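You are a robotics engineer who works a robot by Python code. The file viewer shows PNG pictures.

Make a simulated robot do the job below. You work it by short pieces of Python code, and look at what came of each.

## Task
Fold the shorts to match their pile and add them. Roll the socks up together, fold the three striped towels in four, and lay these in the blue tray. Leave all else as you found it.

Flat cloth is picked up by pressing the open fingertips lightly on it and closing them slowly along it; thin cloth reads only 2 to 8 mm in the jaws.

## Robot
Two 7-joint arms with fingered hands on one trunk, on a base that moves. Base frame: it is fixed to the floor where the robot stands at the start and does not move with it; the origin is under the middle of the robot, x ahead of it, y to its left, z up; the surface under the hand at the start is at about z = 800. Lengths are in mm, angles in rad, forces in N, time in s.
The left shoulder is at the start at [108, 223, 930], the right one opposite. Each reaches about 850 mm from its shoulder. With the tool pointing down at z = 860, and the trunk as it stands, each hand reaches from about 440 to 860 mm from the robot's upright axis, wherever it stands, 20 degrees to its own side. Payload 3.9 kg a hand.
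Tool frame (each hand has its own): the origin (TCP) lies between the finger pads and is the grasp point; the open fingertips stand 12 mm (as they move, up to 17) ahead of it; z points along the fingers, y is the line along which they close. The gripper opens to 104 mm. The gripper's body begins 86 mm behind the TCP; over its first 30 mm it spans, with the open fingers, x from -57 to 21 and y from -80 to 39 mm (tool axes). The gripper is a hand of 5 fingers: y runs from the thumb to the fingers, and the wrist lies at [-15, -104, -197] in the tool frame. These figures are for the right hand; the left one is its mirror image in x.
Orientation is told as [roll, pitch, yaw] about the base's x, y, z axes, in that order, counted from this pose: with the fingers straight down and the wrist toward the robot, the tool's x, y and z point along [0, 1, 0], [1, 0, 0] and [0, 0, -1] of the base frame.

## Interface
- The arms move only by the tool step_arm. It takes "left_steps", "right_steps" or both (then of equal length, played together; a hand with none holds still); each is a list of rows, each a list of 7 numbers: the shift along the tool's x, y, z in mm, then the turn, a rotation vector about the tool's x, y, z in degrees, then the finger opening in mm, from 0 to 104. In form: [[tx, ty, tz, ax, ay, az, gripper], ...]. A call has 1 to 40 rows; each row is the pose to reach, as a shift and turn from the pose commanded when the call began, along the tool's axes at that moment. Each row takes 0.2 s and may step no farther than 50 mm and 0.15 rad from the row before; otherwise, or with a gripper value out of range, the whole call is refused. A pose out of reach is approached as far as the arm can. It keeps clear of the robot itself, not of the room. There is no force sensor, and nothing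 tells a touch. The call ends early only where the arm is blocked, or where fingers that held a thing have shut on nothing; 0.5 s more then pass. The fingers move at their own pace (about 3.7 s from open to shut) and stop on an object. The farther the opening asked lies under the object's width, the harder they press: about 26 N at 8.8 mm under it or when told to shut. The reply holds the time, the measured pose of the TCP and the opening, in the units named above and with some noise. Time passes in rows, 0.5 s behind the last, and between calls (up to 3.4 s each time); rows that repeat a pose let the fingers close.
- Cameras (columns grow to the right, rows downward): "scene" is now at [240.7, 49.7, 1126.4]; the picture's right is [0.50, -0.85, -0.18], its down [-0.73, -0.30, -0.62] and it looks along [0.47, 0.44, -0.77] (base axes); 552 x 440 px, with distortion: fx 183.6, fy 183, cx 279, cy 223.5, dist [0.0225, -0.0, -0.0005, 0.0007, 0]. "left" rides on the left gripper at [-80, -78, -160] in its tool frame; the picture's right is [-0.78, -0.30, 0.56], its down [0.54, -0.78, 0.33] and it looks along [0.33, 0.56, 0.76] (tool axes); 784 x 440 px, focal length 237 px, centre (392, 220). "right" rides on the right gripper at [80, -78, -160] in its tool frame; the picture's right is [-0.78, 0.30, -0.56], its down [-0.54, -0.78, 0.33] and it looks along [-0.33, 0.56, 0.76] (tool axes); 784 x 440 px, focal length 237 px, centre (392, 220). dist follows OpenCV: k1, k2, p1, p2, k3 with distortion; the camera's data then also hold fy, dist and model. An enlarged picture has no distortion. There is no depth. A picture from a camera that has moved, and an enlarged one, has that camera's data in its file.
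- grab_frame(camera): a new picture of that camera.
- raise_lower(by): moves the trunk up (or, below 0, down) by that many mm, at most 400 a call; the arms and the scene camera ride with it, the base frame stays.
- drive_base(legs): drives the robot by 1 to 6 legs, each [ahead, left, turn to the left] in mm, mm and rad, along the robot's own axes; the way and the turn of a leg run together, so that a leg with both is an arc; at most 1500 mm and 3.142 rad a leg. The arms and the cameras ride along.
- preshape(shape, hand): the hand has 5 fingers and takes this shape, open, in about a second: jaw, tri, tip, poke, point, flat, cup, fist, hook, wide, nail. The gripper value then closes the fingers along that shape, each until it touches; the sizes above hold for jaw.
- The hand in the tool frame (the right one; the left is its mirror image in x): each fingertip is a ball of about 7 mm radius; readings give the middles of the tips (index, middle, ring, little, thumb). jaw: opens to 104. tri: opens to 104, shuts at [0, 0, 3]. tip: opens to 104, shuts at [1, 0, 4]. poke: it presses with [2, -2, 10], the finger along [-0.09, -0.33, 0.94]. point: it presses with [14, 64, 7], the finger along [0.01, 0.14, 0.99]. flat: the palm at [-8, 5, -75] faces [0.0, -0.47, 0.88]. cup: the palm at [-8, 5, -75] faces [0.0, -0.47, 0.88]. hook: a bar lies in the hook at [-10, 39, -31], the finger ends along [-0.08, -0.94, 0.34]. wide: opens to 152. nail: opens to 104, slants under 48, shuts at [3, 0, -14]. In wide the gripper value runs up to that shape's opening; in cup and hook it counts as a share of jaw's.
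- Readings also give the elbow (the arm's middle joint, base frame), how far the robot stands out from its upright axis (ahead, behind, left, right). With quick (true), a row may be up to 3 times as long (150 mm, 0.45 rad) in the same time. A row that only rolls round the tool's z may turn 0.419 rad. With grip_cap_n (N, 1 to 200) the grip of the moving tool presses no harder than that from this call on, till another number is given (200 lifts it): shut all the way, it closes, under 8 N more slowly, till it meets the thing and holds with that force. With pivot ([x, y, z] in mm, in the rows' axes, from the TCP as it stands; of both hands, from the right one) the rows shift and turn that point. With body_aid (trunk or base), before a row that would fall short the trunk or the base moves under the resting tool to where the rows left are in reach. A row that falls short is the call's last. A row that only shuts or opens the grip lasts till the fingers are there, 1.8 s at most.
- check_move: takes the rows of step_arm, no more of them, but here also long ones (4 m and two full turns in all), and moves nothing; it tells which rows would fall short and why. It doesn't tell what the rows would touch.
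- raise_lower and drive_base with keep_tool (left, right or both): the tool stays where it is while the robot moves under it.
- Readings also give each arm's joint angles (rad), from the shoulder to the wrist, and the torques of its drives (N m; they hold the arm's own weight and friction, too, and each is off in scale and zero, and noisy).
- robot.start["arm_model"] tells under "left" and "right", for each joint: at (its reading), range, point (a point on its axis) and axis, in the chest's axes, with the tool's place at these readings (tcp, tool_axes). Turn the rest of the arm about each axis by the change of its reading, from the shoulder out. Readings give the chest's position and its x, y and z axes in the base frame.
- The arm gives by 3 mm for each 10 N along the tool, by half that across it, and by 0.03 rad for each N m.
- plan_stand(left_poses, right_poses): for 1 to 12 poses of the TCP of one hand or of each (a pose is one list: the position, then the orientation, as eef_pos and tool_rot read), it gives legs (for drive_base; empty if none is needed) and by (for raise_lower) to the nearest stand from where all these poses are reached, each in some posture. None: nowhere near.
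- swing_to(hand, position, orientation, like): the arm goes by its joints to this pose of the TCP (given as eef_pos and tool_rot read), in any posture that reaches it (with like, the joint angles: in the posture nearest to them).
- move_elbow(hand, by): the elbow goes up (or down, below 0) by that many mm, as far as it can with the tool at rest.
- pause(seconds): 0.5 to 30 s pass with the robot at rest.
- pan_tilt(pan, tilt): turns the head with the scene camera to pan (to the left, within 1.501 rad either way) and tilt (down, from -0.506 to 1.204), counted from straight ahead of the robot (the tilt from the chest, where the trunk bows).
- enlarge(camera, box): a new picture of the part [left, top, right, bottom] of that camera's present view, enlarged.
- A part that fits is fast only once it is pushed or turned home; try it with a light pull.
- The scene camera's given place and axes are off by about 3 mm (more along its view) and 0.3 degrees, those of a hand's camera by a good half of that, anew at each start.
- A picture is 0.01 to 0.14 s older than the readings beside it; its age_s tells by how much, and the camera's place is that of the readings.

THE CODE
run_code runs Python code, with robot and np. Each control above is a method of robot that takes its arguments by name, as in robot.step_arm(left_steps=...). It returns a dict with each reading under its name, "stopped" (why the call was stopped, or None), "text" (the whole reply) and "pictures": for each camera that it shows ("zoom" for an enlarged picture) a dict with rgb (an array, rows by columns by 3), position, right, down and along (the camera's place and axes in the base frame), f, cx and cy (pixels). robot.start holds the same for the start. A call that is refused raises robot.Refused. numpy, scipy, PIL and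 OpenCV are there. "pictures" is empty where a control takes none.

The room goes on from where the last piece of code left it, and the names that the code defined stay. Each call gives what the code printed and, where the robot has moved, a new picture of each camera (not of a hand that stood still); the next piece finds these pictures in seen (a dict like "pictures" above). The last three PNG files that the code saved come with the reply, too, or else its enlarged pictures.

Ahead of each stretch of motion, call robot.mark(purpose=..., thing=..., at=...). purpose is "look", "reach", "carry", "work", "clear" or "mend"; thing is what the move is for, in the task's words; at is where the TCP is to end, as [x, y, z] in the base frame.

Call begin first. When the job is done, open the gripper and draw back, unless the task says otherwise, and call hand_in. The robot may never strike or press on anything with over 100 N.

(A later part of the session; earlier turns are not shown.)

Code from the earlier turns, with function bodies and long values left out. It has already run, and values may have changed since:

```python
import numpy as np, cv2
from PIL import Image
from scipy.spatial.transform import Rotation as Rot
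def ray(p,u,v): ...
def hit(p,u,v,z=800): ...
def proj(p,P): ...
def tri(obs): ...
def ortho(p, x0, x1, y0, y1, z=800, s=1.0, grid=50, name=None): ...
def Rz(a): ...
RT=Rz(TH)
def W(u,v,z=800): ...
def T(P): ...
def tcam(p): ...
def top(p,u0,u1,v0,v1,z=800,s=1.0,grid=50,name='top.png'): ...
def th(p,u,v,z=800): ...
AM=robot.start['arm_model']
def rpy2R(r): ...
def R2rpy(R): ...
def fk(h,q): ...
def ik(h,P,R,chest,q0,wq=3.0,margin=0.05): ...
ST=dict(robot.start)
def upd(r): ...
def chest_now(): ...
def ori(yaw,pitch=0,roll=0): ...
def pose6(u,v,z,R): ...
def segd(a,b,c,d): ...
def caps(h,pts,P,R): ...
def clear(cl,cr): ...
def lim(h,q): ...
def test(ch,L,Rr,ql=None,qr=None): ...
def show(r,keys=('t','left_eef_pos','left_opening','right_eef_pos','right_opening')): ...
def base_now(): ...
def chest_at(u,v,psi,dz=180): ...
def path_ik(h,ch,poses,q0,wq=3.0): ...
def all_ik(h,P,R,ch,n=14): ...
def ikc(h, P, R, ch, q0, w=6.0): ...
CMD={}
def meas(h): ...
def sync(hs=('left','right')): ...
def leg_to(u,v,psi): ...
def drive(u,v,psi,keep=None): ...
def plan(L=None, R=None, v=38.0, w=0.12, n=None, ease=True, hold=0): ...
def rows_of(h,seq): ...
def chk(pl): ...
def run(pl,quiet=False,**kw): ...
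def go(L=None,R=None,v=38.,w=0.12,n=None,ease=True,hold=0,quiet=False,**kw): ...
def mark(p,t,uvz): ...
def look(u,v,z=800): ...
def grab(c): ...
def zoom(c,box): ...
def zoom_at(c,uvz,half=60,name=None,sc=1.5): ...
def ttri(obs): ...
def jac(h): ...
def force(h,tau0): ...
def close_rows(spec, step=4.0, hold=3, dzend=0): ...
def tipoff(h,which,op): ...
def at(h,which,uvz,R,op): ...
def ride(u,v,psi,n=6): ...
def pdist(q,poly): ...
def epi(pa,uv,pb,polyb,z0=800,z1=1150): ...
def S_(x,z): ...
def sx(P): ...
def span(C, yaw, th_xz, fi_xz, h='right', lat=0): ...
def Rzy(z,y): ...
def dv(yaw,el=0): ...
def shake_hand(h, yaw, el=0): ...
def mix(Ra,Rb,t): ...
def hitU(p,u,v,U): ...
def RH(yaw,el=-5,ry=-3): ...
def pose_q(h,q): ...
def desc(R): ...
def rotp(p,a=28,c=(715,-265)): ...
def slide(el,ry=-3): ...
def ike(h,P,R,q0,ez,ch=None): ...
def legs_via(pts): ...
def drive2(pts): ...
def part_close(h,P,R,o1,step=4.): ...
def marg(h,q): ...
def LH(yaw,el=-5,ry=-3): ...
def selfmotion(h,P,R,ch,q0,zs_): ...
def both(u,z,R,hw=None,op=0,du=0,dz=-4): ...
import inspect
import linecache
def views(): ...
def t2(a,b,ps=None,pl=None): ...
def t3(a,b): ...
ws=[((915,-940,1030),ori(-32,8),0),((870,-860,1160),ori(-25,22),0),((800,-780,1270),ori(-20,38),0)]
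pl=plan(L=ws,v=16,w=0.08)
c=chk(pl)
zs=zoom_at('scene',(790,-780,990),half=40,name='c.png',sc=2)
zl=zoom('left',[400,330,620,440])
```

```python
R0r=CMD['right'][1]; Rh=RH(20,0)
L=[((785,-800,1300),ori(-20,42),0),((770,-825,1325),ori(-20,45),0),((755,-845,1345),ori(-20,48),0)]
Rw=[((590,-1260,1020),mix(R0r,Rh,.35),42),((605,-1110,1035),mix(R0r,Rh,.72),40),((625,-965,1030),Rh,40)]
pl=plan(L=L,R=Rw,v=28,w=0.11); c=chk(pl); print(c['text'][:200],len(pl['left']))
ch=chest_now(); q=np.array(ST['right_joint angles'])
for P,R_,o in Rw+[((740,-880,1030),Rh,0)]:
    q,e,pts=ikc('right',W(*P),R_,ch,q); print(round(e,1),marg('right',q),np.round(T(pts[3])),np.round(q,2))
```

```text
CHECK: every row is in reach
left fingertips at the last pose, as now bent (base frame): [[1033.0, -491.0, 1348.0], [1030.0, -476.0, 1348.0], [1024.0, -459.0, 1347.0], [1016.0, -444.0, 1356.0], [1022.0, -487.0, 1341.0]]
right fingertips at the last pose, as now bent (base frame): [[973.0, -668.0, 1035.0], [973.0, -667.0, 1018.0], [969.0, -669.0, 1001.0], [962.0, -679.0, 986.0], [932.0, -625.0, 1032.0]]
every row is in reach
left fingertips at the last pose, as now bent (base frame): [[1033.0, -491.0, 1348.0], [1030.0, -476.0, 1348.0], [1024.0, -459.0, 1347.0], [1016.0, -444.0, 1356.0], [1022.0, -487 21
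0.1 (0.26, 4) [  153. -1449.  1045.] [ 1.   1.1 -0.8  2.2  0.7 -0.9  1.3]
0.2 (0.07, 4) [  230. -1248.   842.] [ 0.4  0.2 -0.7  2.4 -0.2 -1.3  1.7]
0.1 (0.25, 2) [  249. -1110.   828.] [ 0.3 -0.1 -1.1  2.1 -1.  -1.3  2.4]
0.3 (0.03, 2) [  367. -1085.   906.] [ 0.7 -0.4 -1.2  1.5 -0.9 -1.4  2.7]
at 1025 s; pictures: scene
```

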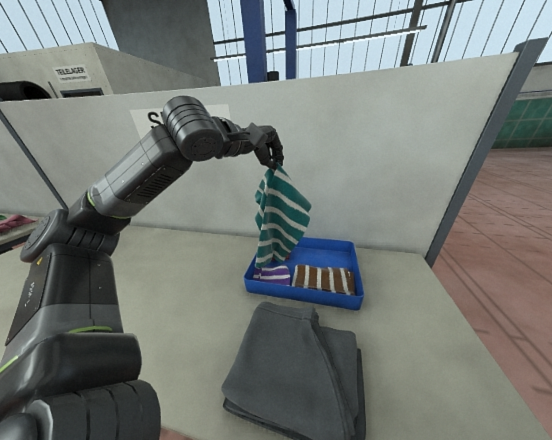

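```python
mark('reach','teal striped towel',(640,-880,1035))
r=drive(125,-830,2,keep='left'); print(r.get('stopped'))
R0r=CMD['right'][1]; Rh=RH(25,0)
print(T(CMD['right'][0]))
L=[((780,-785,1300),ori(-20,42),0),((765,-790,1325),ori(-20,45),0),((750,-792,1345),ori(-20,48),0)]
Rw=[((650,-1020,1020),mix(R0r,Rh,.35),42),((640,-950,1035),mix(R0r,Rh,.72),40),((640,-890,1035),Rh,40)]
ch=chest_now(); q=np.array(ST['right_joint angles'])
for P,R_,o in Rw+[((750,-825,1035),Rh,0)]:
    q,e,pts=ikc('right',W(*P),R_,ch,q); print(round(e,1),marg('right',q),np.round(T(pts[3])),np.round(q,2))
pl=plan(L=L,R=Rw,v=28,w=0.11); c=chk(pl); print(c['text'][:40],len(pl['left']))
if 'short' not in c['text'] and not r.get('stopped'):
    run(pl); look(750,-800,1130); sync()
    zs=zoom_at('scene',(750,-800,1170),half=110,name='c.png',sc=2)
    pr=grab('right'); Image.fromarray(pr['rgb']).resize((1568,880),Image.LANCZOS).save('a.png')
```

```text
t=1029.4 | L [ 798.3 -779.4 1270.7] op 3.1 | R [  666.  -1080.9   990.3] op 43.9
base [ 125.3 -834.     2.1]
None
[  666.  -1080.9   990.3]
0.1 (0.29, 4) [  293. -1340.  1028.] [ 0.8  1.1 -0.6  2.2  0.6 -0.9  1.3]
0.2 (0.15, 4) [  273. -1143.   837.] [ 0.3  0.3 -0.4  2.4 -0.2 -1.2  1.6]
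0.1 (0.34, 4) [  266. -1046.   823.] [ 0.3  0.  -0.7  2.2 -0.9 -1.2  2.3]
0.1 (0.34, 2) [  360. -1016.   874.] [ 0.7 -0.1 -0.7  1.7 -0.9 -1.2  2.5]
CHECK: every row is in reach
left fingertips at the last pose, as now bent (base frame): [[1007.0, -443.0, 1349.0], [1004.0, -427.0, 1348.0], [998.0, -410.0, 1347.0], [990.0, -395.0, 1357.0], [996.0, -438.0, 1341.0]]
right fingertips at the last pose, as now bent (base frame): [[960.0, -589.0, 1040.0], [959.0, -588.0, 1023.0], [956.0, -591.0, 1006.0], [949.0, -601.0, 990.0], [915.0, -550.0, 1037.0]]
every row is in reach
left fingertips at 22
t=1035.8 | L [ 750.3 -790.4 1344.5] op 3.1 | R [ 641.  -890.3 1035. ] op 40.7
    left meas-cmd [ 0.3  1.6 -0.5] rot [-0.1  0.3  0.1] q [2.149, 0.482, -1.45, 1.487, 0.932, -0.855, 0.976] elbow [ 403.1 -465.6 1283. ]
    right meas-cmd [ 1.  -0.3  0. ] rot [ 0.1 -0.1  0.1] q [0.684, 0.339, -1.011, 2.187, -0.745, -1.623, 2.655] elbow [  357.8 -1140.8   884. ]
at 1037 s; pictures: scene, right, left, c.png, a.png
```

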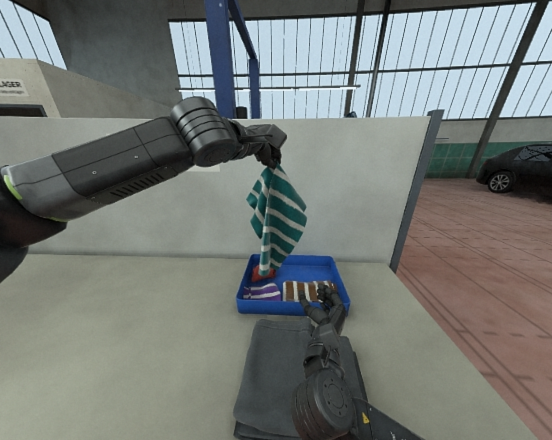

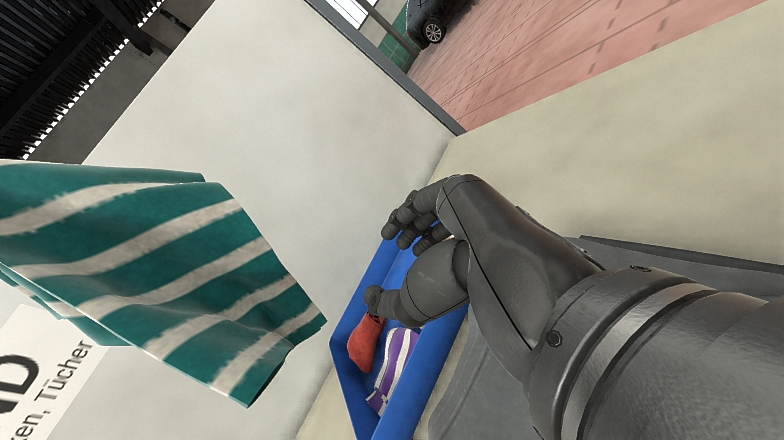

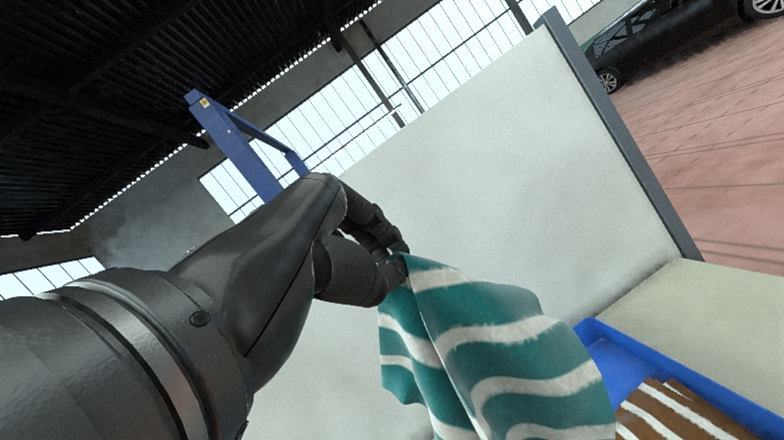

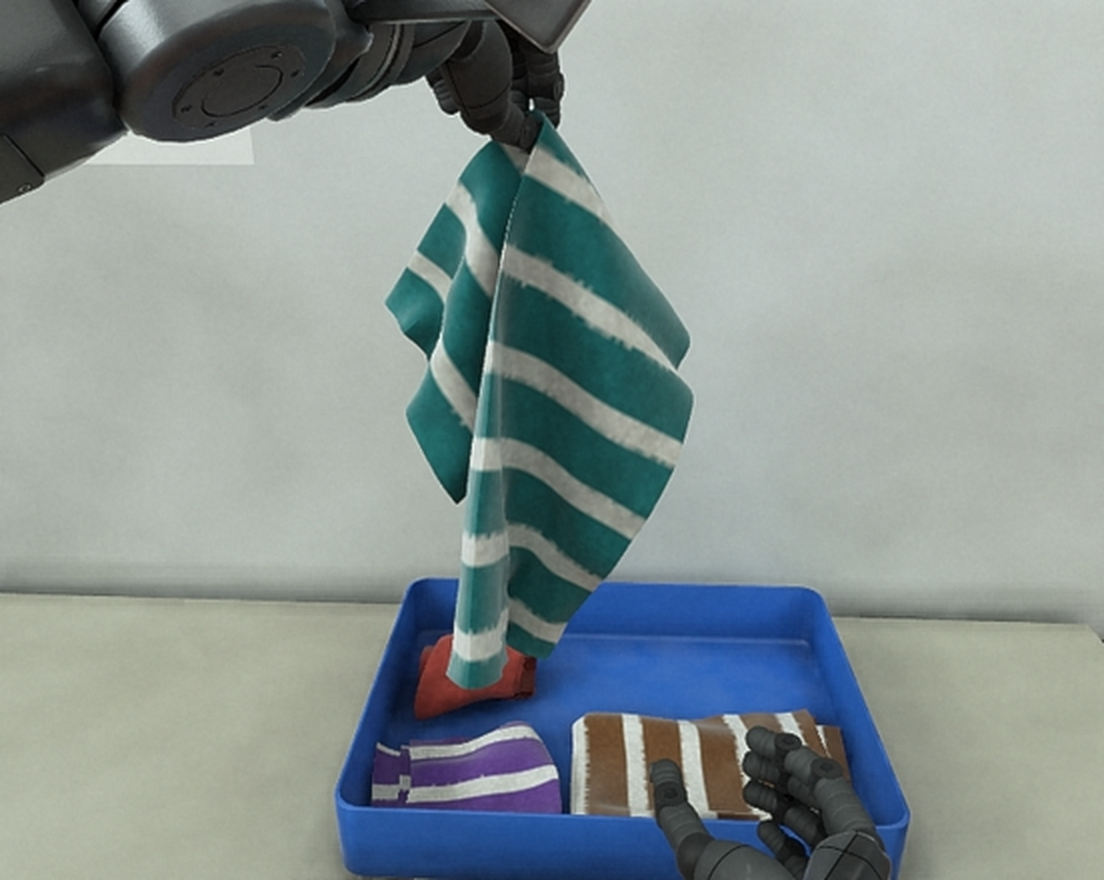

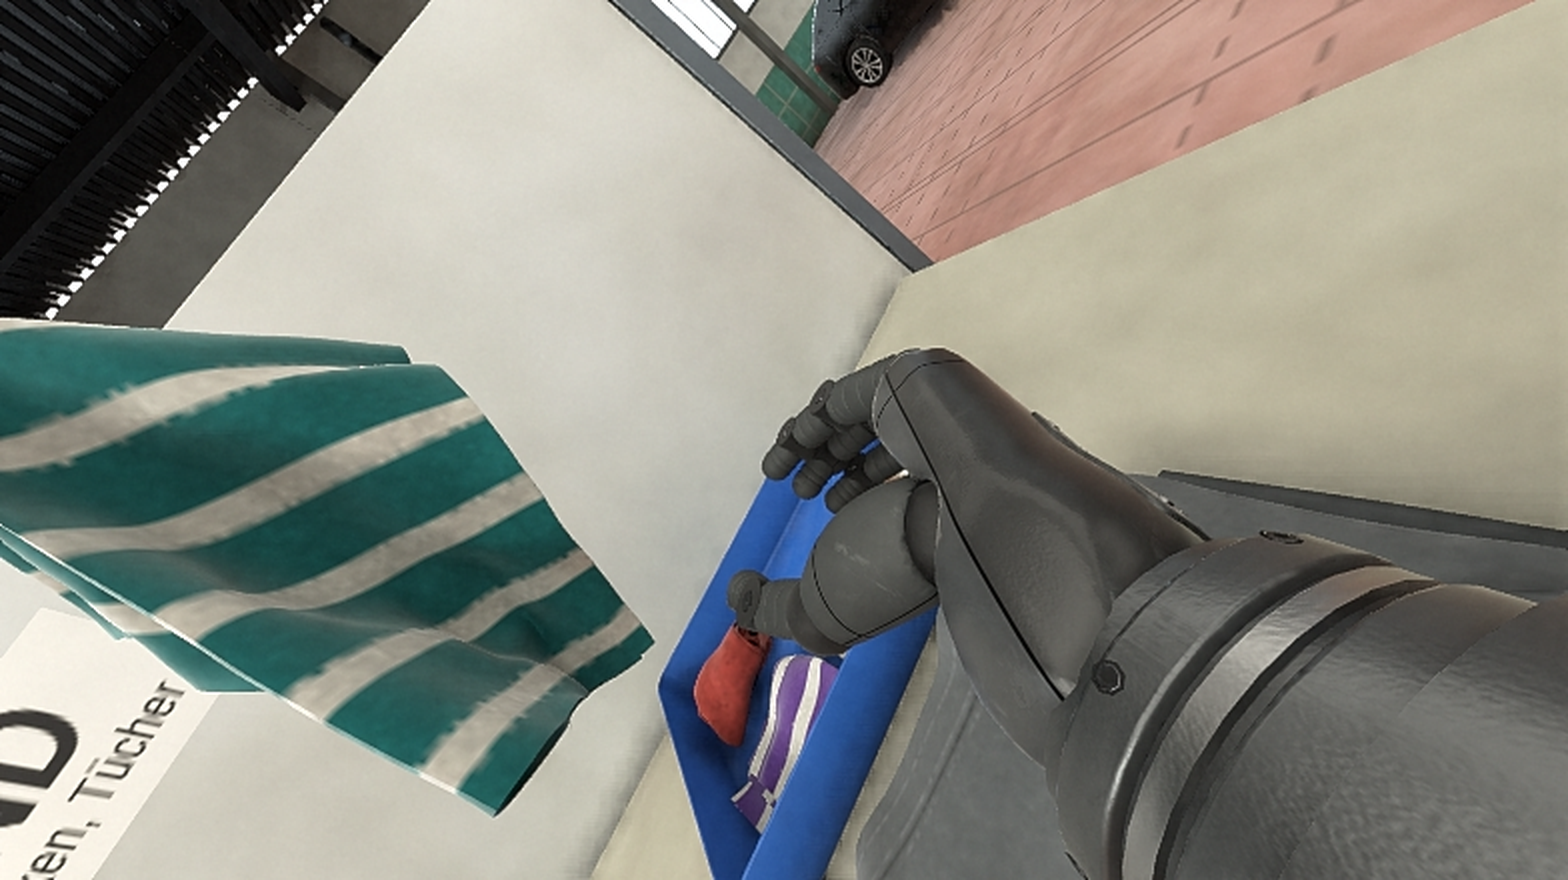

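```python
zs=zoom_at('scene',(760,-790,1070),half=32,name='c.png',sc=2)
zr=zoom('right',[190,260,370,420]); Image.fromarray(zr['rgb']).resize((zr['rgb'].shape[1]*2,zr['rgb'].shape[0]*2),Image.LANCZOS).save('a.png'); print(zr['rgb'].shape)
```

```text
(440, 784, 3)
at 1037 s; pictures: c.png, a.png
```

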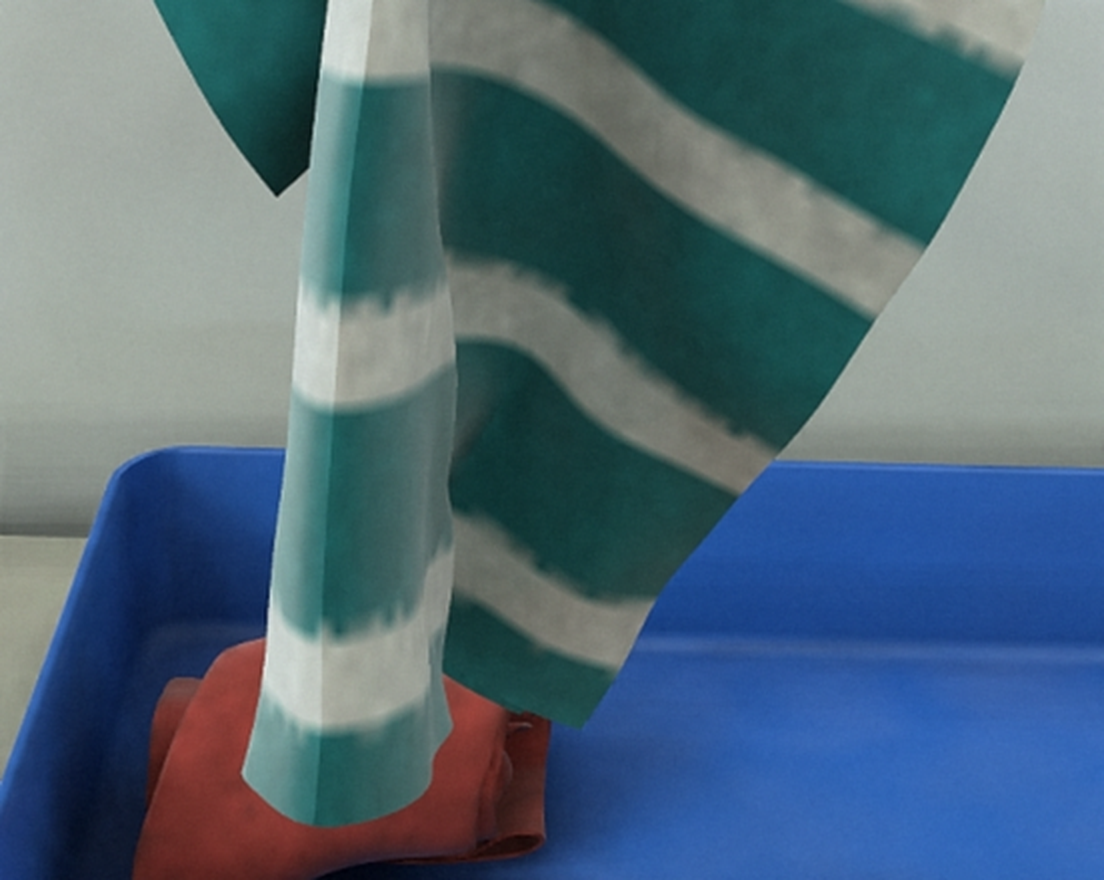

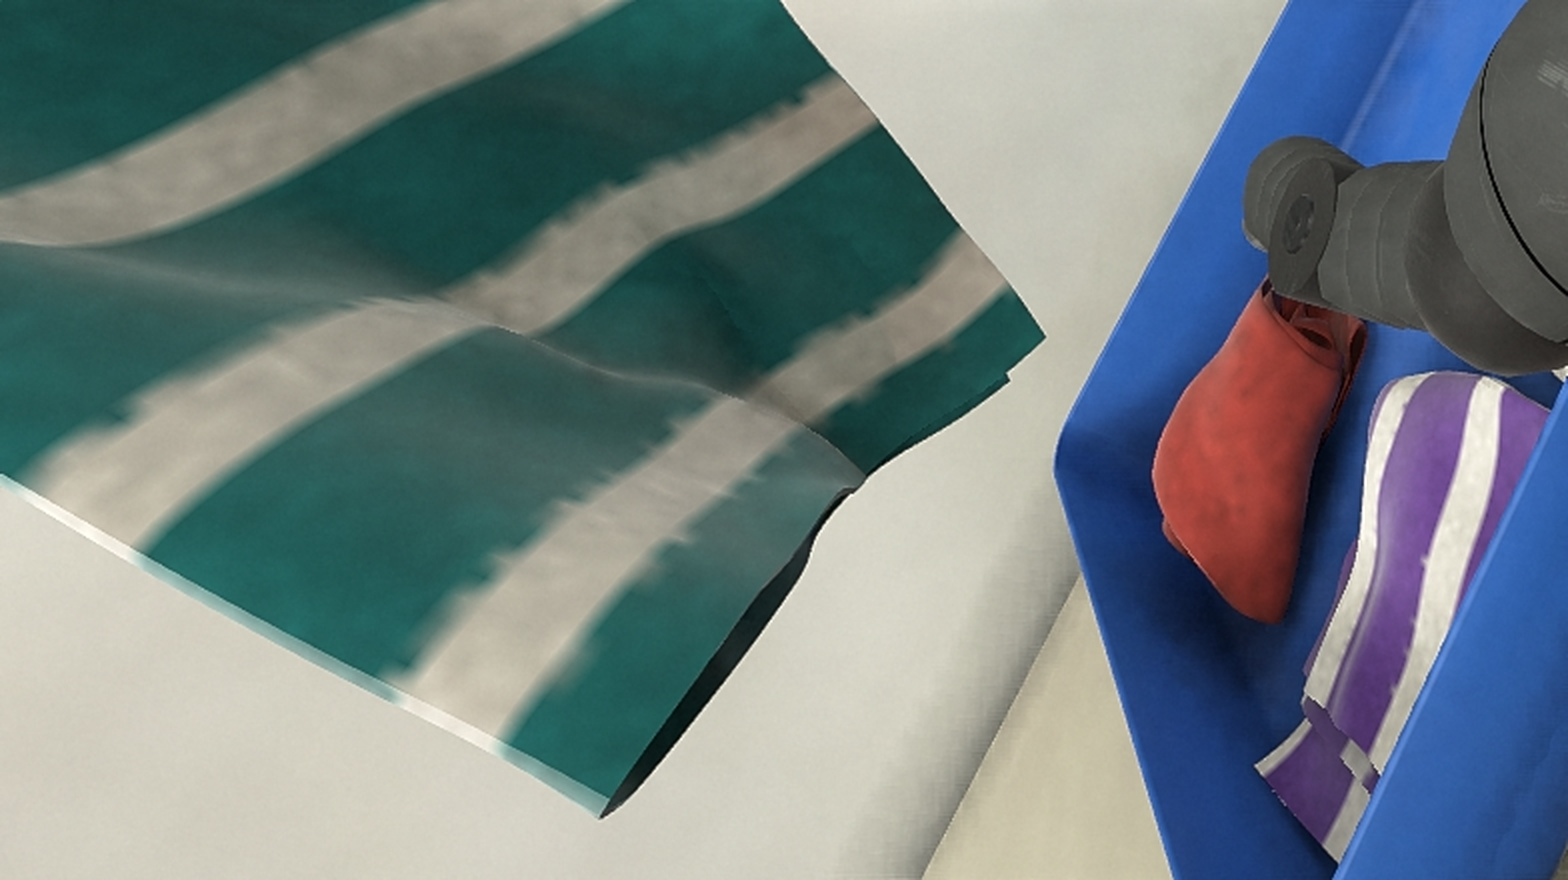

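```python
def tr(a,b): return ttri([(zs,a[0]/2,a[1]/2*443/440),(zr,b[0]/2,b[1]/2)])
for k,(a,b) in {'F':((582,728),(1046,337)),'hem st1 lo':((617,670),(1010,286)),'hem st1 up':((655,598),(965,228)),'hem st2 lo':((738,495),(878,120)),'N':((318,826),(605,812)),'fold st1 lo':((322,732),(503,742))}.items(): print(k,*tr(a,b))
cl=np.array([(1010,286),(940,345),(880,382),(830,410),(805,428)],float)
cl=np.array([cl[i]+(cl[i+1]-cl[i])*t for i in range(len(cl)-1) for t in np.linspace(0,1,12)])
for a in ((570,655),(520,630),(480,605),(455,590)):
    rs=[tr(a,b) for b in cl]; i=int(np.argmin([r[1].sum() for r in rs])); print(a,rs[i],cl[i].round())
```

```text
F [ 747.2 -796.7 1018.9] [1.2 1.2]
hem st1 lo [ 748.8 -803.3 1031.1] [1.1 1.1]
hem st1 up [ 751.6 -810.1 1045.3] [0.9 0.9]
hem st2 lo [ 742.4 -825.4 1074.1] [1. 1.]
N [ 642.8 -762.6 1076.3] [1. 1.]
fold st1 lo [ 648.5 -763.3 1089.9] [1.5 1.5]
(570, 655) (array([ 736.4, -794.3, 1041.9]), array([0.1, 0.1])) [946. 340.]
(520, 630) (array([ 735.9, -785.4, 1047.6]), array([0.1, 0.1])) [896. 372.]
(480, 605) (array([ 733. , -778.3, 1054.6]), array([0., 0.])) [844. 402.]
(455, 590) (array([ 733.9, -773.7, 1057.1]), array([0., 0.])) [819. 418.]
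at 1037 s; pictures: none, as the robot has not moved
```

```python
ch=chest_now(); qr=np.array(ST['right_joint angles']); ql=np.array(ST['left_joint angles'])
for P in ((640,-900,1440),(680,-880,1430),(620,-850,1450)):
    for yaw in (-50,-65,-80):
        q,e,pts=ikc('left',W(*P),ori(yaw,52),ch,ql); print('L',P,yaw,round(e,1),marg('left',q),np.round(T(pts[3])))
for P in ((630,-865,1170),(670,-845,1160),(610,-815,1180)):
    for yaw in (20,38,55):
        for pit in (135,150):
            q,e,pts=ikc('right',W(*P),ori(yaw,pit),ch,qr); print('R',P,yaw,pit,round(e,1),marg('right',q),np.round(T(pts[3])),np.round(T(pts[5])),np.round(q,1))
```

```text
L (640, -900, 1440) -50 0.0 (0.68, 2) [ 438. -523. 1262.]
L (640, -900, 1440) -65 0.0 (0.61, 2) [ 452. -543. 1240.]
L (640, -900, 1440) -80 0.1 (0.49, 2) [ 458. -582. 1241.]
L (680, -880, 1430) -50 0.0 (0.68, 2) [ 444. -524. 1248.]
L (680, -880, 1430) -65 0.0 (0.59, 2) [ 456. -552. 1233.]
L (680, -880, 1430) -80 0.1 (0.44, 2) [ 454. -597. 1253.]
L (620, -850, 1450) -50 0.0 (0.78, 2) [ 430. -491. 1253.]
L (620, -850, 1450) -65 0.0 (0.7, 2) [ 446. -514. 1233.]
L (620, -850, 1450) -80 0.0 (0.58, 2) [ 455. -550. 1233.]
R (630, -865, 1170) 20 135 0.1 (0.55, 6) [  423. -1165.   964.] [ 573. -902.  957.] [ 1.   0.4 -1.3  1.6 -2.  -1.5  2.4]
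R (630, -865, 1170) 20 150 0.2 (0.3, 6) [  441. -1120.   969.] [ 627. -882.  947.] [ 1.1  0.3 -1.3  1.3 -2.2 -1.7  2.5]
R (630, -865, 1170) 38 135 0.2 (0.29, 7) [  432. -1176.   986.] [ 587. -917.  957.] [ 1.1  0.5 -1.4  1.5 -2.  -1.5  2.7]
R (630, -865, 1170) 38 150 0.2 (0.16, 7) [  446. -1119.   976.] [ 632. -882.  947.] [ 1.1  0.3 -1.3  1.3 -2.1 -1.8  2.8]
R (630, -865, 1170) 55 135 2.0 (0.03, 7) [  467. -1171.  1074.] [ 603. -927.  957.] [ 1.5  0.5 -1.9  1.5 -1.7 -1.8  3. ]
R (630, -865, 1170) 55 150 16.2 (0.03, 7) [  473. -1126.  1043.] [ 622. -880.  950.] [ 1.4  0.3 -1.7  1.3 -1.8 -2.   3. ]
R (670, -845, 1160) 20 135 0.1 (0.5, 6) [  441. -1130.   972.] [ 613. -882.  947.] [ 1.1  0.3 -1.3  1.4 -2.  -1.5  2.5]
R (670, -845, 1160) 20 150 0.3 (0.22, 6) [  454. -1074.   981.] [ 667. -862.  937.] [ 1.1  0.1 -1.3  1.  -2.2 -1.8  2.6]
R (670, -845, 1160) 38 135 0.2 (0.19, 7) [  449. -1138.   991.] [ 627. -897.  947.] [ 1.2  0.3 -1.4  1.3 -2.  -1.6  2.8]
R (670, -845, 1160) 38 150 0.4 (0.03, 7) [  458. -1070.   987.] [ 672. -862.  937.] [ 1.2  0.1 -1.3  1.  -2.1 -1.8  3. ]
R (670, -845, 1160) 55 135 23.1 (0.03, 7) [  479. -1136.  1081.] [ 623. -903.  950.] [ 1.5  0.3 -1.9  1.4 -1.6 -1.9  3. ]
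R (670, -845, 1160) 55 150 41.6 (0.03, 6) [  478. -1099.  1045.] [ 637. -861.  945.] [ 1.4  0.2 -1.8  1.2 -1.7 -2.   3. ]
R (610, -815, 1180) 20 135 0.1 (0.58, 6) [  434. -1130.   962.] [ 553. -852.  967.] [ 1.   0.3 -1.3  1.6 -2.  -1.4  2.3]
R (610, -815, 1180) 20 150 0.2 (0.33, 6) [  449. -1090.   973.] [ 607. -832.  957.] [ 1.1  0.2 -1.3  1.3 -2.2 -1.7  2.4]
R (610, -815, 1180) 38 135 0.1 (0.4, 7) [  443. -1143.   982.] [ 567. -867.  967.] [ 1.1  0.4 -1.4  1.6 -2.  -1.5  2.6]
R (610, -815, 1180) 38 150 0.2 (0.27, 7) [  452. -1088.   979.] [ 612. -832.  957.] [ 1.1  0.2 -1.3  1.3 -2.1 -1.7  2.7]
R (610, -815, 1180) 55 135 0.2 (0.08, 7) [  452. -1148.  1004.] [ 584. -877.  967.] [ 1.2  0.4 -1.5  1.5 -1.9 -1.5  2.9]
R (610, -815, 1180) 55 150 0.7 (0.03, 7) [  472. -1089.  1022.] [ 617. -830.  957.] [ 1.3  0.2 -1.6  1.2 -1.9 -1.9  3. ]
at 1037 s; pictures: none, as the robot has not moved
```

```python
R0r=CMD['right'][1]; Ru=ori(25,138)
L=[((715,-820,1410),ori(-38,50),0),((675,-855,1465),ori(-58,51),0),((645,-880,1500),ori(-78,52),0)]
Rw=[((625,-905,1075),mix(R0r,Ru,.33),44),((590,-900,1125),mix(R0r,Ru,.67),50),((565,-880,1172),Ru,54)]
pl=plan(L=L,R=Rw,v=22,w=0.09); c=chk(pl); print(c['text'][:40],len(pl['left']))
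ch=chest_now(); q=np.array(ST['right_joint angles'])
for P,R_,o in Rw:
    q,e,pts=ikc('right',W(*P),R_,ch,q); print(round(e,1),marg('right',q),np.round(T(pts[3])),np.round(T(pts[5])))
if 'short' not in c['text']:
    mark('reach','teal striped towel',(565,-880,1172))
    run(pl); look(640,-860,1250); sync()
    zs=zoom_at('scene',(630,-850,1230),half=60,name='c.png',sc=2)
    pr=grab('right'); Image.fromarray(pr['rgb']).resize((1568,880),Image.LANCZOS).save('a.png')
```

```text
CHECK: every row is in reach
left fingertips at the last pose, as now bent (base frame): [[935.0, -572.0, 1504.0], [947.0, -561.0, 1504.0], [958.0, -547.0, 1502.0], [966.0, -532.0, 1511.0], [933.0, -560.0, 1496.0]]
right fingertips at the last pose, as now bent (base frame): [[845.0, -601.0, 1193.0], [857.0, -613.0, 1194.0], [868.0, -626.0, 1191.0], [873.0, -643.0, 1183.0], [877.0, -575.0, 1156.0]]
every row is in reach
left fingertips at 24
0.1 (0.48, 4) [  281. -1090.   830.] [ 432. -867.  969.]
0.1 (0.49, 7) [  343. -1150.   875.] [ 466. -881.  940.]
0.1 (0.54, 6) [  402. -1195.   954.] [ 522. -917.  956.]
t=1043.2 | L [ 643.8 -879.7 1499.9] op 3.1 | R [ 565.3 -879.9 1171.4] op 52.5
    left meas-cmd [-1.2  0.3 -0.1] rot [-0.2 -0.2  0.1] q [2.169, 0.084, -0.792, 0.574, 2.152, -1.162, -0.572] elbow [ 423.1 -585.7 1313. ]
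    right meas-cmd [ 0.3  0.1 -0.6] rot [ 0.   0.2 -0.1] q [1.035, 0.545, -1.388, 1.81, -2.037, -1.532, 2.316] elbow [  411.8 -1198.2   973. ]
at 1045 s; pictures: scene, right, left, c.png, a.png
```

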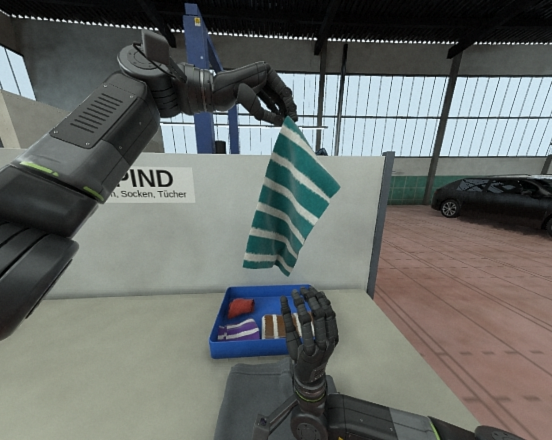

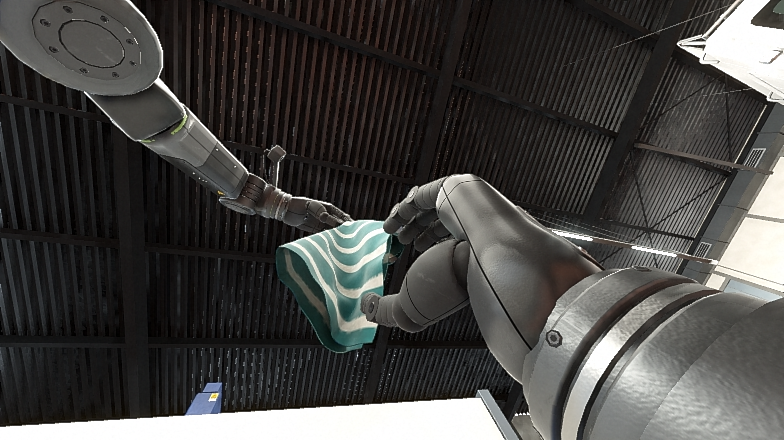

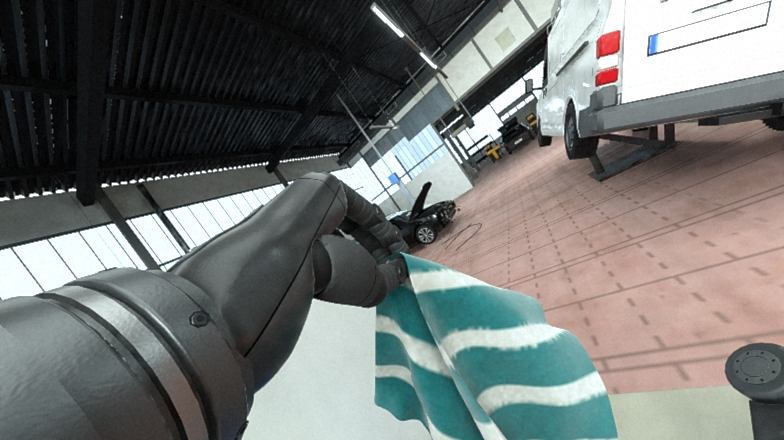

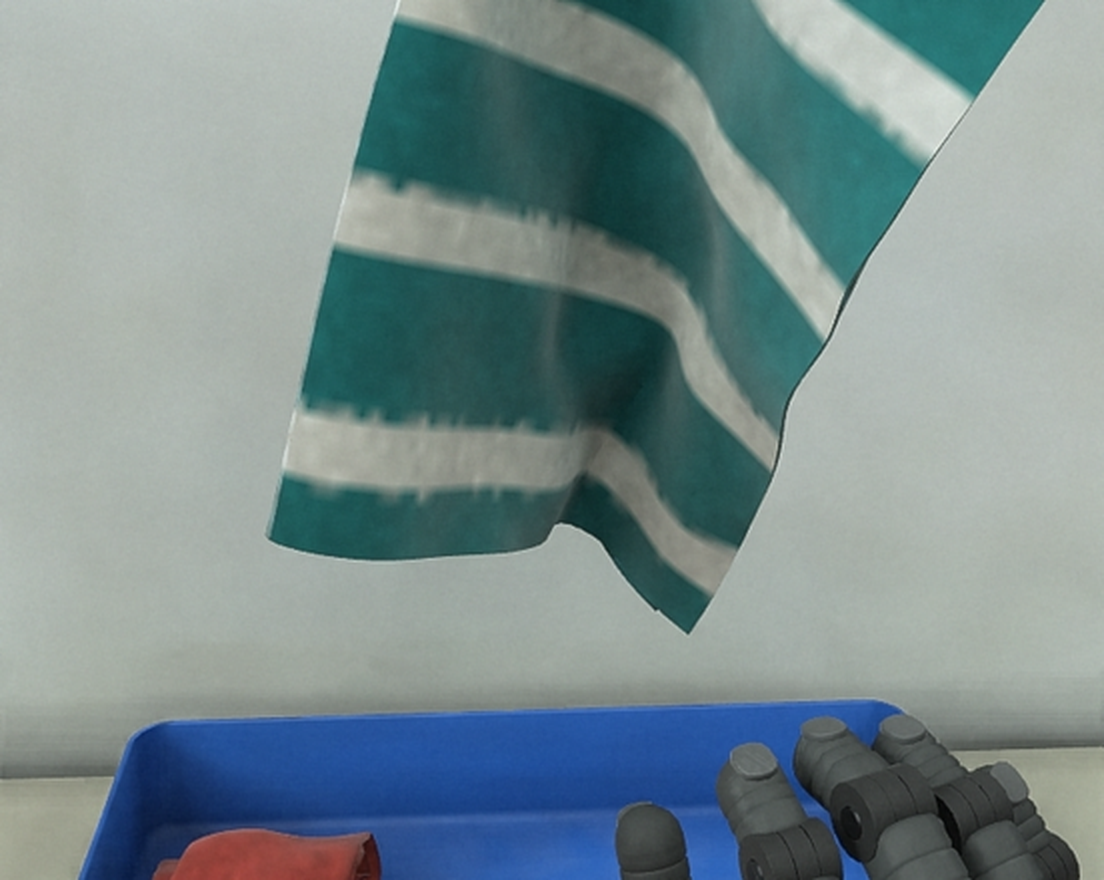

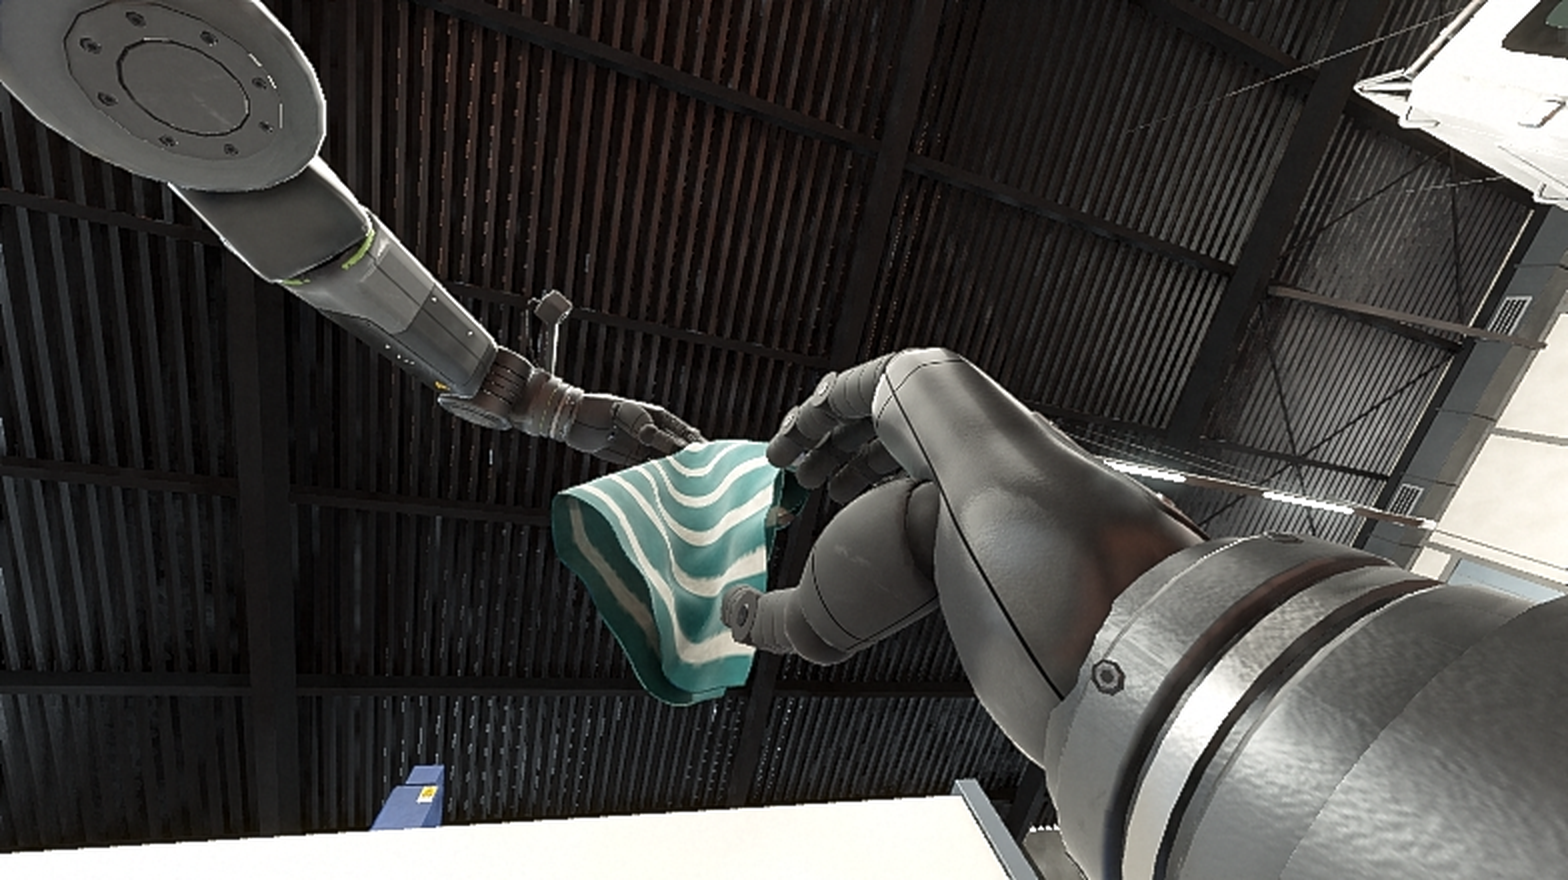

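```python
zr=zoom('right',[265,230,405,360]); a=np.clip((zr['rgb']/255.)**0.75*255,0,255).astype(np.uint8); Image.fromarray(a).resize((zr['rgb'].shape[1]*2,zr['rgb'].shape[0]*2),Image.LANCZOS).save('a.png'); print(zr['rgb'].shape)
```

```text
(440, 784, 3)
at 1045 s; pictures: a.png
```

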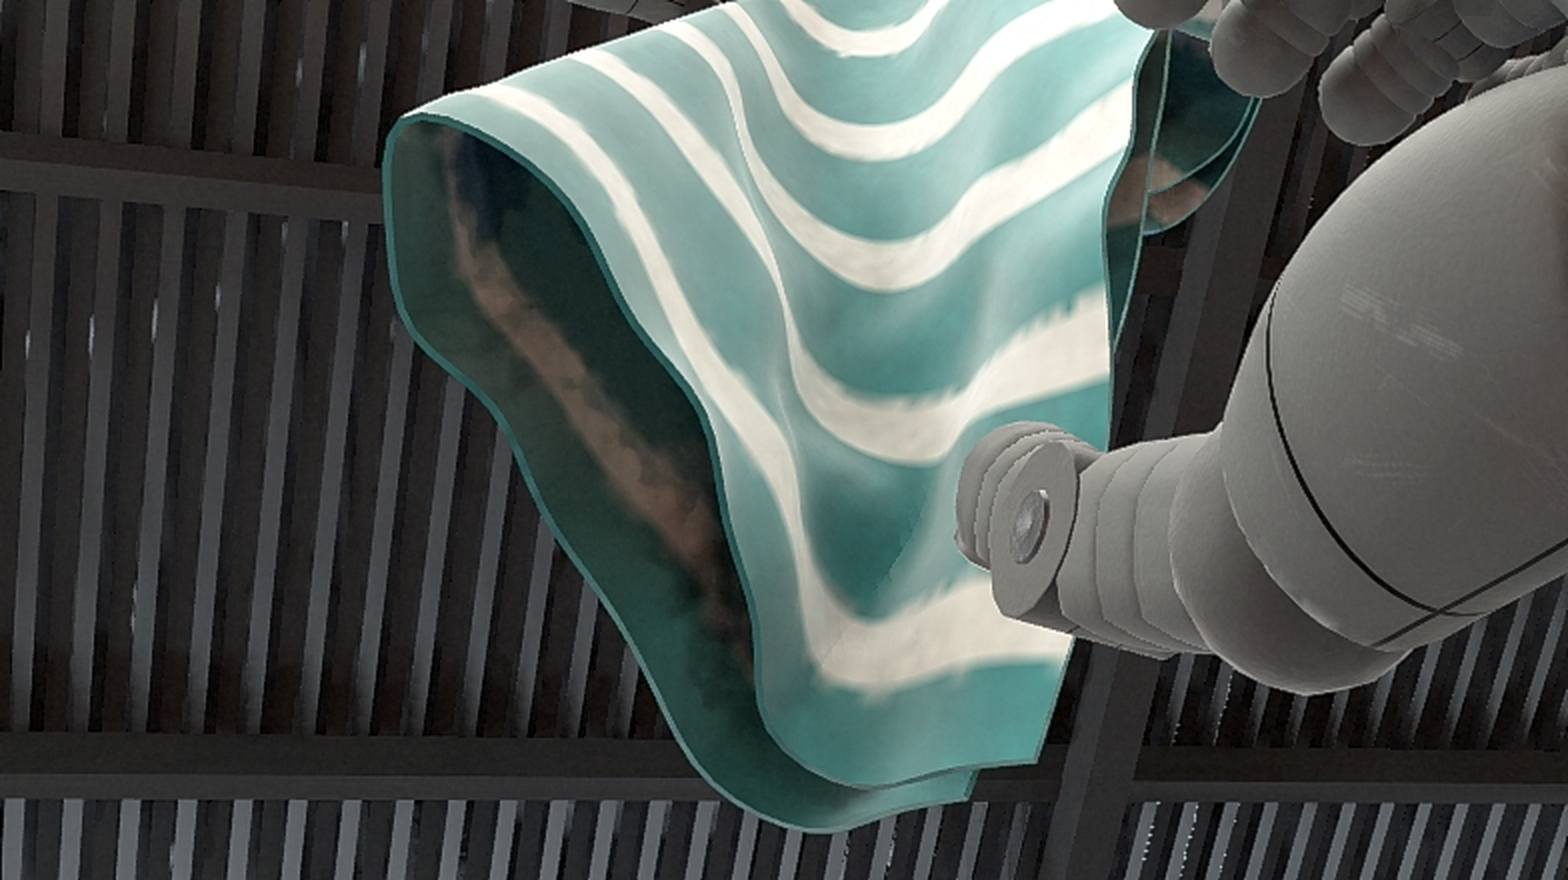

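```python
cs=np.array([(268,538),(310,552),(380,561),(450,557),(510,551),(545,543),(556,524),(580,527),(603,545),(630,582),(660,610),(689,634)],float)
cr=np.array([(402,117),(450,122),(520,160),(575,215),(620,300),(680,375),(713,430),(725,520),(750,620),(762,715),(800,765),(860,790),(940,773),(1035,762)],float)
dens=lambda c,n: np.array([c[i]+(c[i+1]-c[i])*t for i in range(len(c)-1) for t in np.linspace(0,1,n,endpoint=False)]+[c[-1]])
csd=dens(cs,15); pts=[]
print('ends',tr(cs[0],cr[0]),tr(cs[-1],cr[-1]))
# dynamic matching of the two curves
crd=dens(cr,8); csd=dens(cs,10)
C=np.array([[tr(a,b)[1].sum() for a in csd] for b in crd]); D=np.full(C.shape,1e9); D[0,0]=C[0,0]
for i in range(len(crd)):
    for j in range(len(csd)):
        if i or j: D[i,j]=C[i,j]+min(D[i-1,j]+.3 if i else 1e9,D[i,j-1]+.3 if j else 1e9,D[i-1,j-1] if i and j else 1e9)
i,j=len(crd)-1,len(csd)-1; path=[]
while i or j:
    path.append((i,j)); o=[(D[i-1,j-1] if i and j else 1e9,i-1,j-1),(D[i-1,j] if i else 1e9,i-1,j),(D[i,j-1] if j else 1e9,i,j-1)]; _,i,j=min(o)
path=path[::-1]; PE=np.array([tr(csd[j],crd[i])[0] for i,j in path])
from scipy.ndimage import uniform_filter1d
PEs=uniform_filter1d(PE,7,axis=0,mode='nearest'); sE=np.r_[0,np.cumsum(np.linalg.norm(np.diff(PEs,axis=0),axis=1))]
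for k in range(0,len(PE),8): print(round(sE[k]),np.round(PEs[k]),crd[path[k][0]].round(),C[path[k]].round(1))
print(sE[-1])
for b in ((400,310),(490,400),(545,520),(640,660),(700,770)):
    k=int(np.argmin(np.linalg.norm(crd[[p[0] for p in path]]-np.array(b),axis=1))); print(b,th(zr,b[0]/2,b[1]/2,PEs[k][2]+3))
```

```text
ends (array([ 585.2, -787.1, 1229.2]), array([0.9, 0.9])) (array([ 640.5, -882.6, 1171.6]), array([0.8, 0.8]))
0 [ 585. -788. 1228.] [402. 117.] 1.0
7 [ 584. -794. 1226.] [444. 121.] 0.2
17 [ 587. -803. 1223.] [511. 155.] 0.2
28 [ 592. -812. 1219.] [568. 208.] 0.0
41 [ 601. -820. 1215.] [614. 289.] 0.6
54 [ 610. -829. 1211.] [672. 366.] 0.0
64 [ 617. -835. 1208.] [709. 423.] 0.8
76 [ 627. -839. 1203.] [724. 509.] 0.4
89 [ 639. -844. 1198.] [747. 608.] 0.6
102 [ 651. -848. 1194.] [759. 691.] 0.0
109 [ 657. -851. 1195.] [772. 728.] 0.2
116 [ 661. -856. 1192.] [808. 768.] 0.2
122 [ 660. -861. 1189.] [845. 784.] 0.4
130 [ 656. -866. 1184.] [890. 784.] 0.6
140 [ 650. -871. 1179.] [940. 773.] 0.4
148 [ 645. -877. 1175.] [988. 768.] 0.2
155 [ 641. -882. 1172.] [1035.  762.] 0.8
155.44368401758916
(400, 310) [ 614.1 -790.8 1227. ]
(490, 400) [ 621.7 -805.4 1217.4]
(545, 520) [ 633.1 -815.6 1206.8]
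(640, 660) [ 649.4 -831.  1199.2]
(700, 770) [ 666.2 -841.5 1197.6]
at 1045 s; pictures: none, as the robot has not moved
```

```python
n_=np.array([np.cos(np.radians(42)),np.sin(np.radians(42)),0]); xh=np.array([-n_[1],n_[0],0])
up=np.array([0,0,1.])*np.cos(np.radians(15))-xh*np.sin(np.radians(15))
a_=np.radians(32); zt=up*np.cos(a_)+n_*np.sin(a_); yt=-n_*np.cos(a_)+up*np.sin(a_)
Rg=RT@np.c_[np.cross(yt,zt),yt,zt]
print(np.round(RT.T@Rg,2),np.degrees(Rot.from_matrix(Rg@CMD['right'][1].T).magnitude()))
ch=chest_now(); q=np.array(ST['right_joint angles'])
ws=[((605,-852,1166),mix(CMD['right'][1],Rg,.7),54),((630,-830,1180),Rg,54),((636,-834,1223),Rg,52)]
for P,R_,o in ws:
    q,e,pts=ikc('right',W(*P),R_,ch,q); print(round(e,1),marg('right',q),np.round(T(pts[3])),np.round(T(pts[5])),np.round(q,2))
pl=plan(R=ws,v=12,w=0.07); c=chk(pl); print(c['text'][:40],len(pl['right']))
if 'short' not in c['text']:
    mark('reach','teal striped towel',ws[-1][0]); run(pl)
    zs=zoom_at('scene',(630,-835,1225),half=45,name='c.png',sc=2)
    zr=zoom('right',[290,170,490,350]); a=np.clip((zr['rgb']/255.)**0.75*255,0,255).astype(np.uint8); Image.fromarray(a).resize((zr['rgb'].shape[1]*3//2,zr['rgb'].shape[0]*3//2),Image.LANCZOS).save('a.png')
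```

```text
[[-0.7 -0.5  0.5]
 [ 0.7 -0.7  0.2]
 [ 0.3  0.5  0.8]] 23.776130368429126
0.2 (0.36, 7) [  423. -1116.   939.] [ 565. -848.  946.] [ 1.   0.3 -1.2  1.5 -2.1 -1.6  2.6]
0.2 (0.23, 7) [  437. -1071.   950.] [ 589. -809.  961.] [ 1.   0.1 -1.2  1.3 -2.  -1.7  2.8]
0.2 (0.27, 7) [  449. -1076.   970.] [ 595. -813. 1004.] [ 1.1  0.1 -1.2  1.4 -2.  -1.6  2.7]
CHECK: every row is in reach
right fingertips at the last pose, as now bent (base frame): [[897.0, -546.0, 1246.0], [912.0, -553.0, 1241.0], [925.0, -562.0, 1234.0], [932.0, -575.0, 1222.0], [918.0, -492.0, 1208.0]]
every row is in reach
right fingertips a 14
t=1047.8 | L [ 643.8 -879.1 1500. ] op 3.1 | R [ 636.2 -833.6 1223.7] op 51.7
    right meas-cmd [0.2 0.4 0.7] rot [-0.4  0.1 -0.3] q [1.155, 0.18, -1.285, 1.398, -1.874, -1.669, 2.695] elbow [  456.7 -1083.7   989. ]
at 1048 s; pictures: scene, right, c.png, a.png
```

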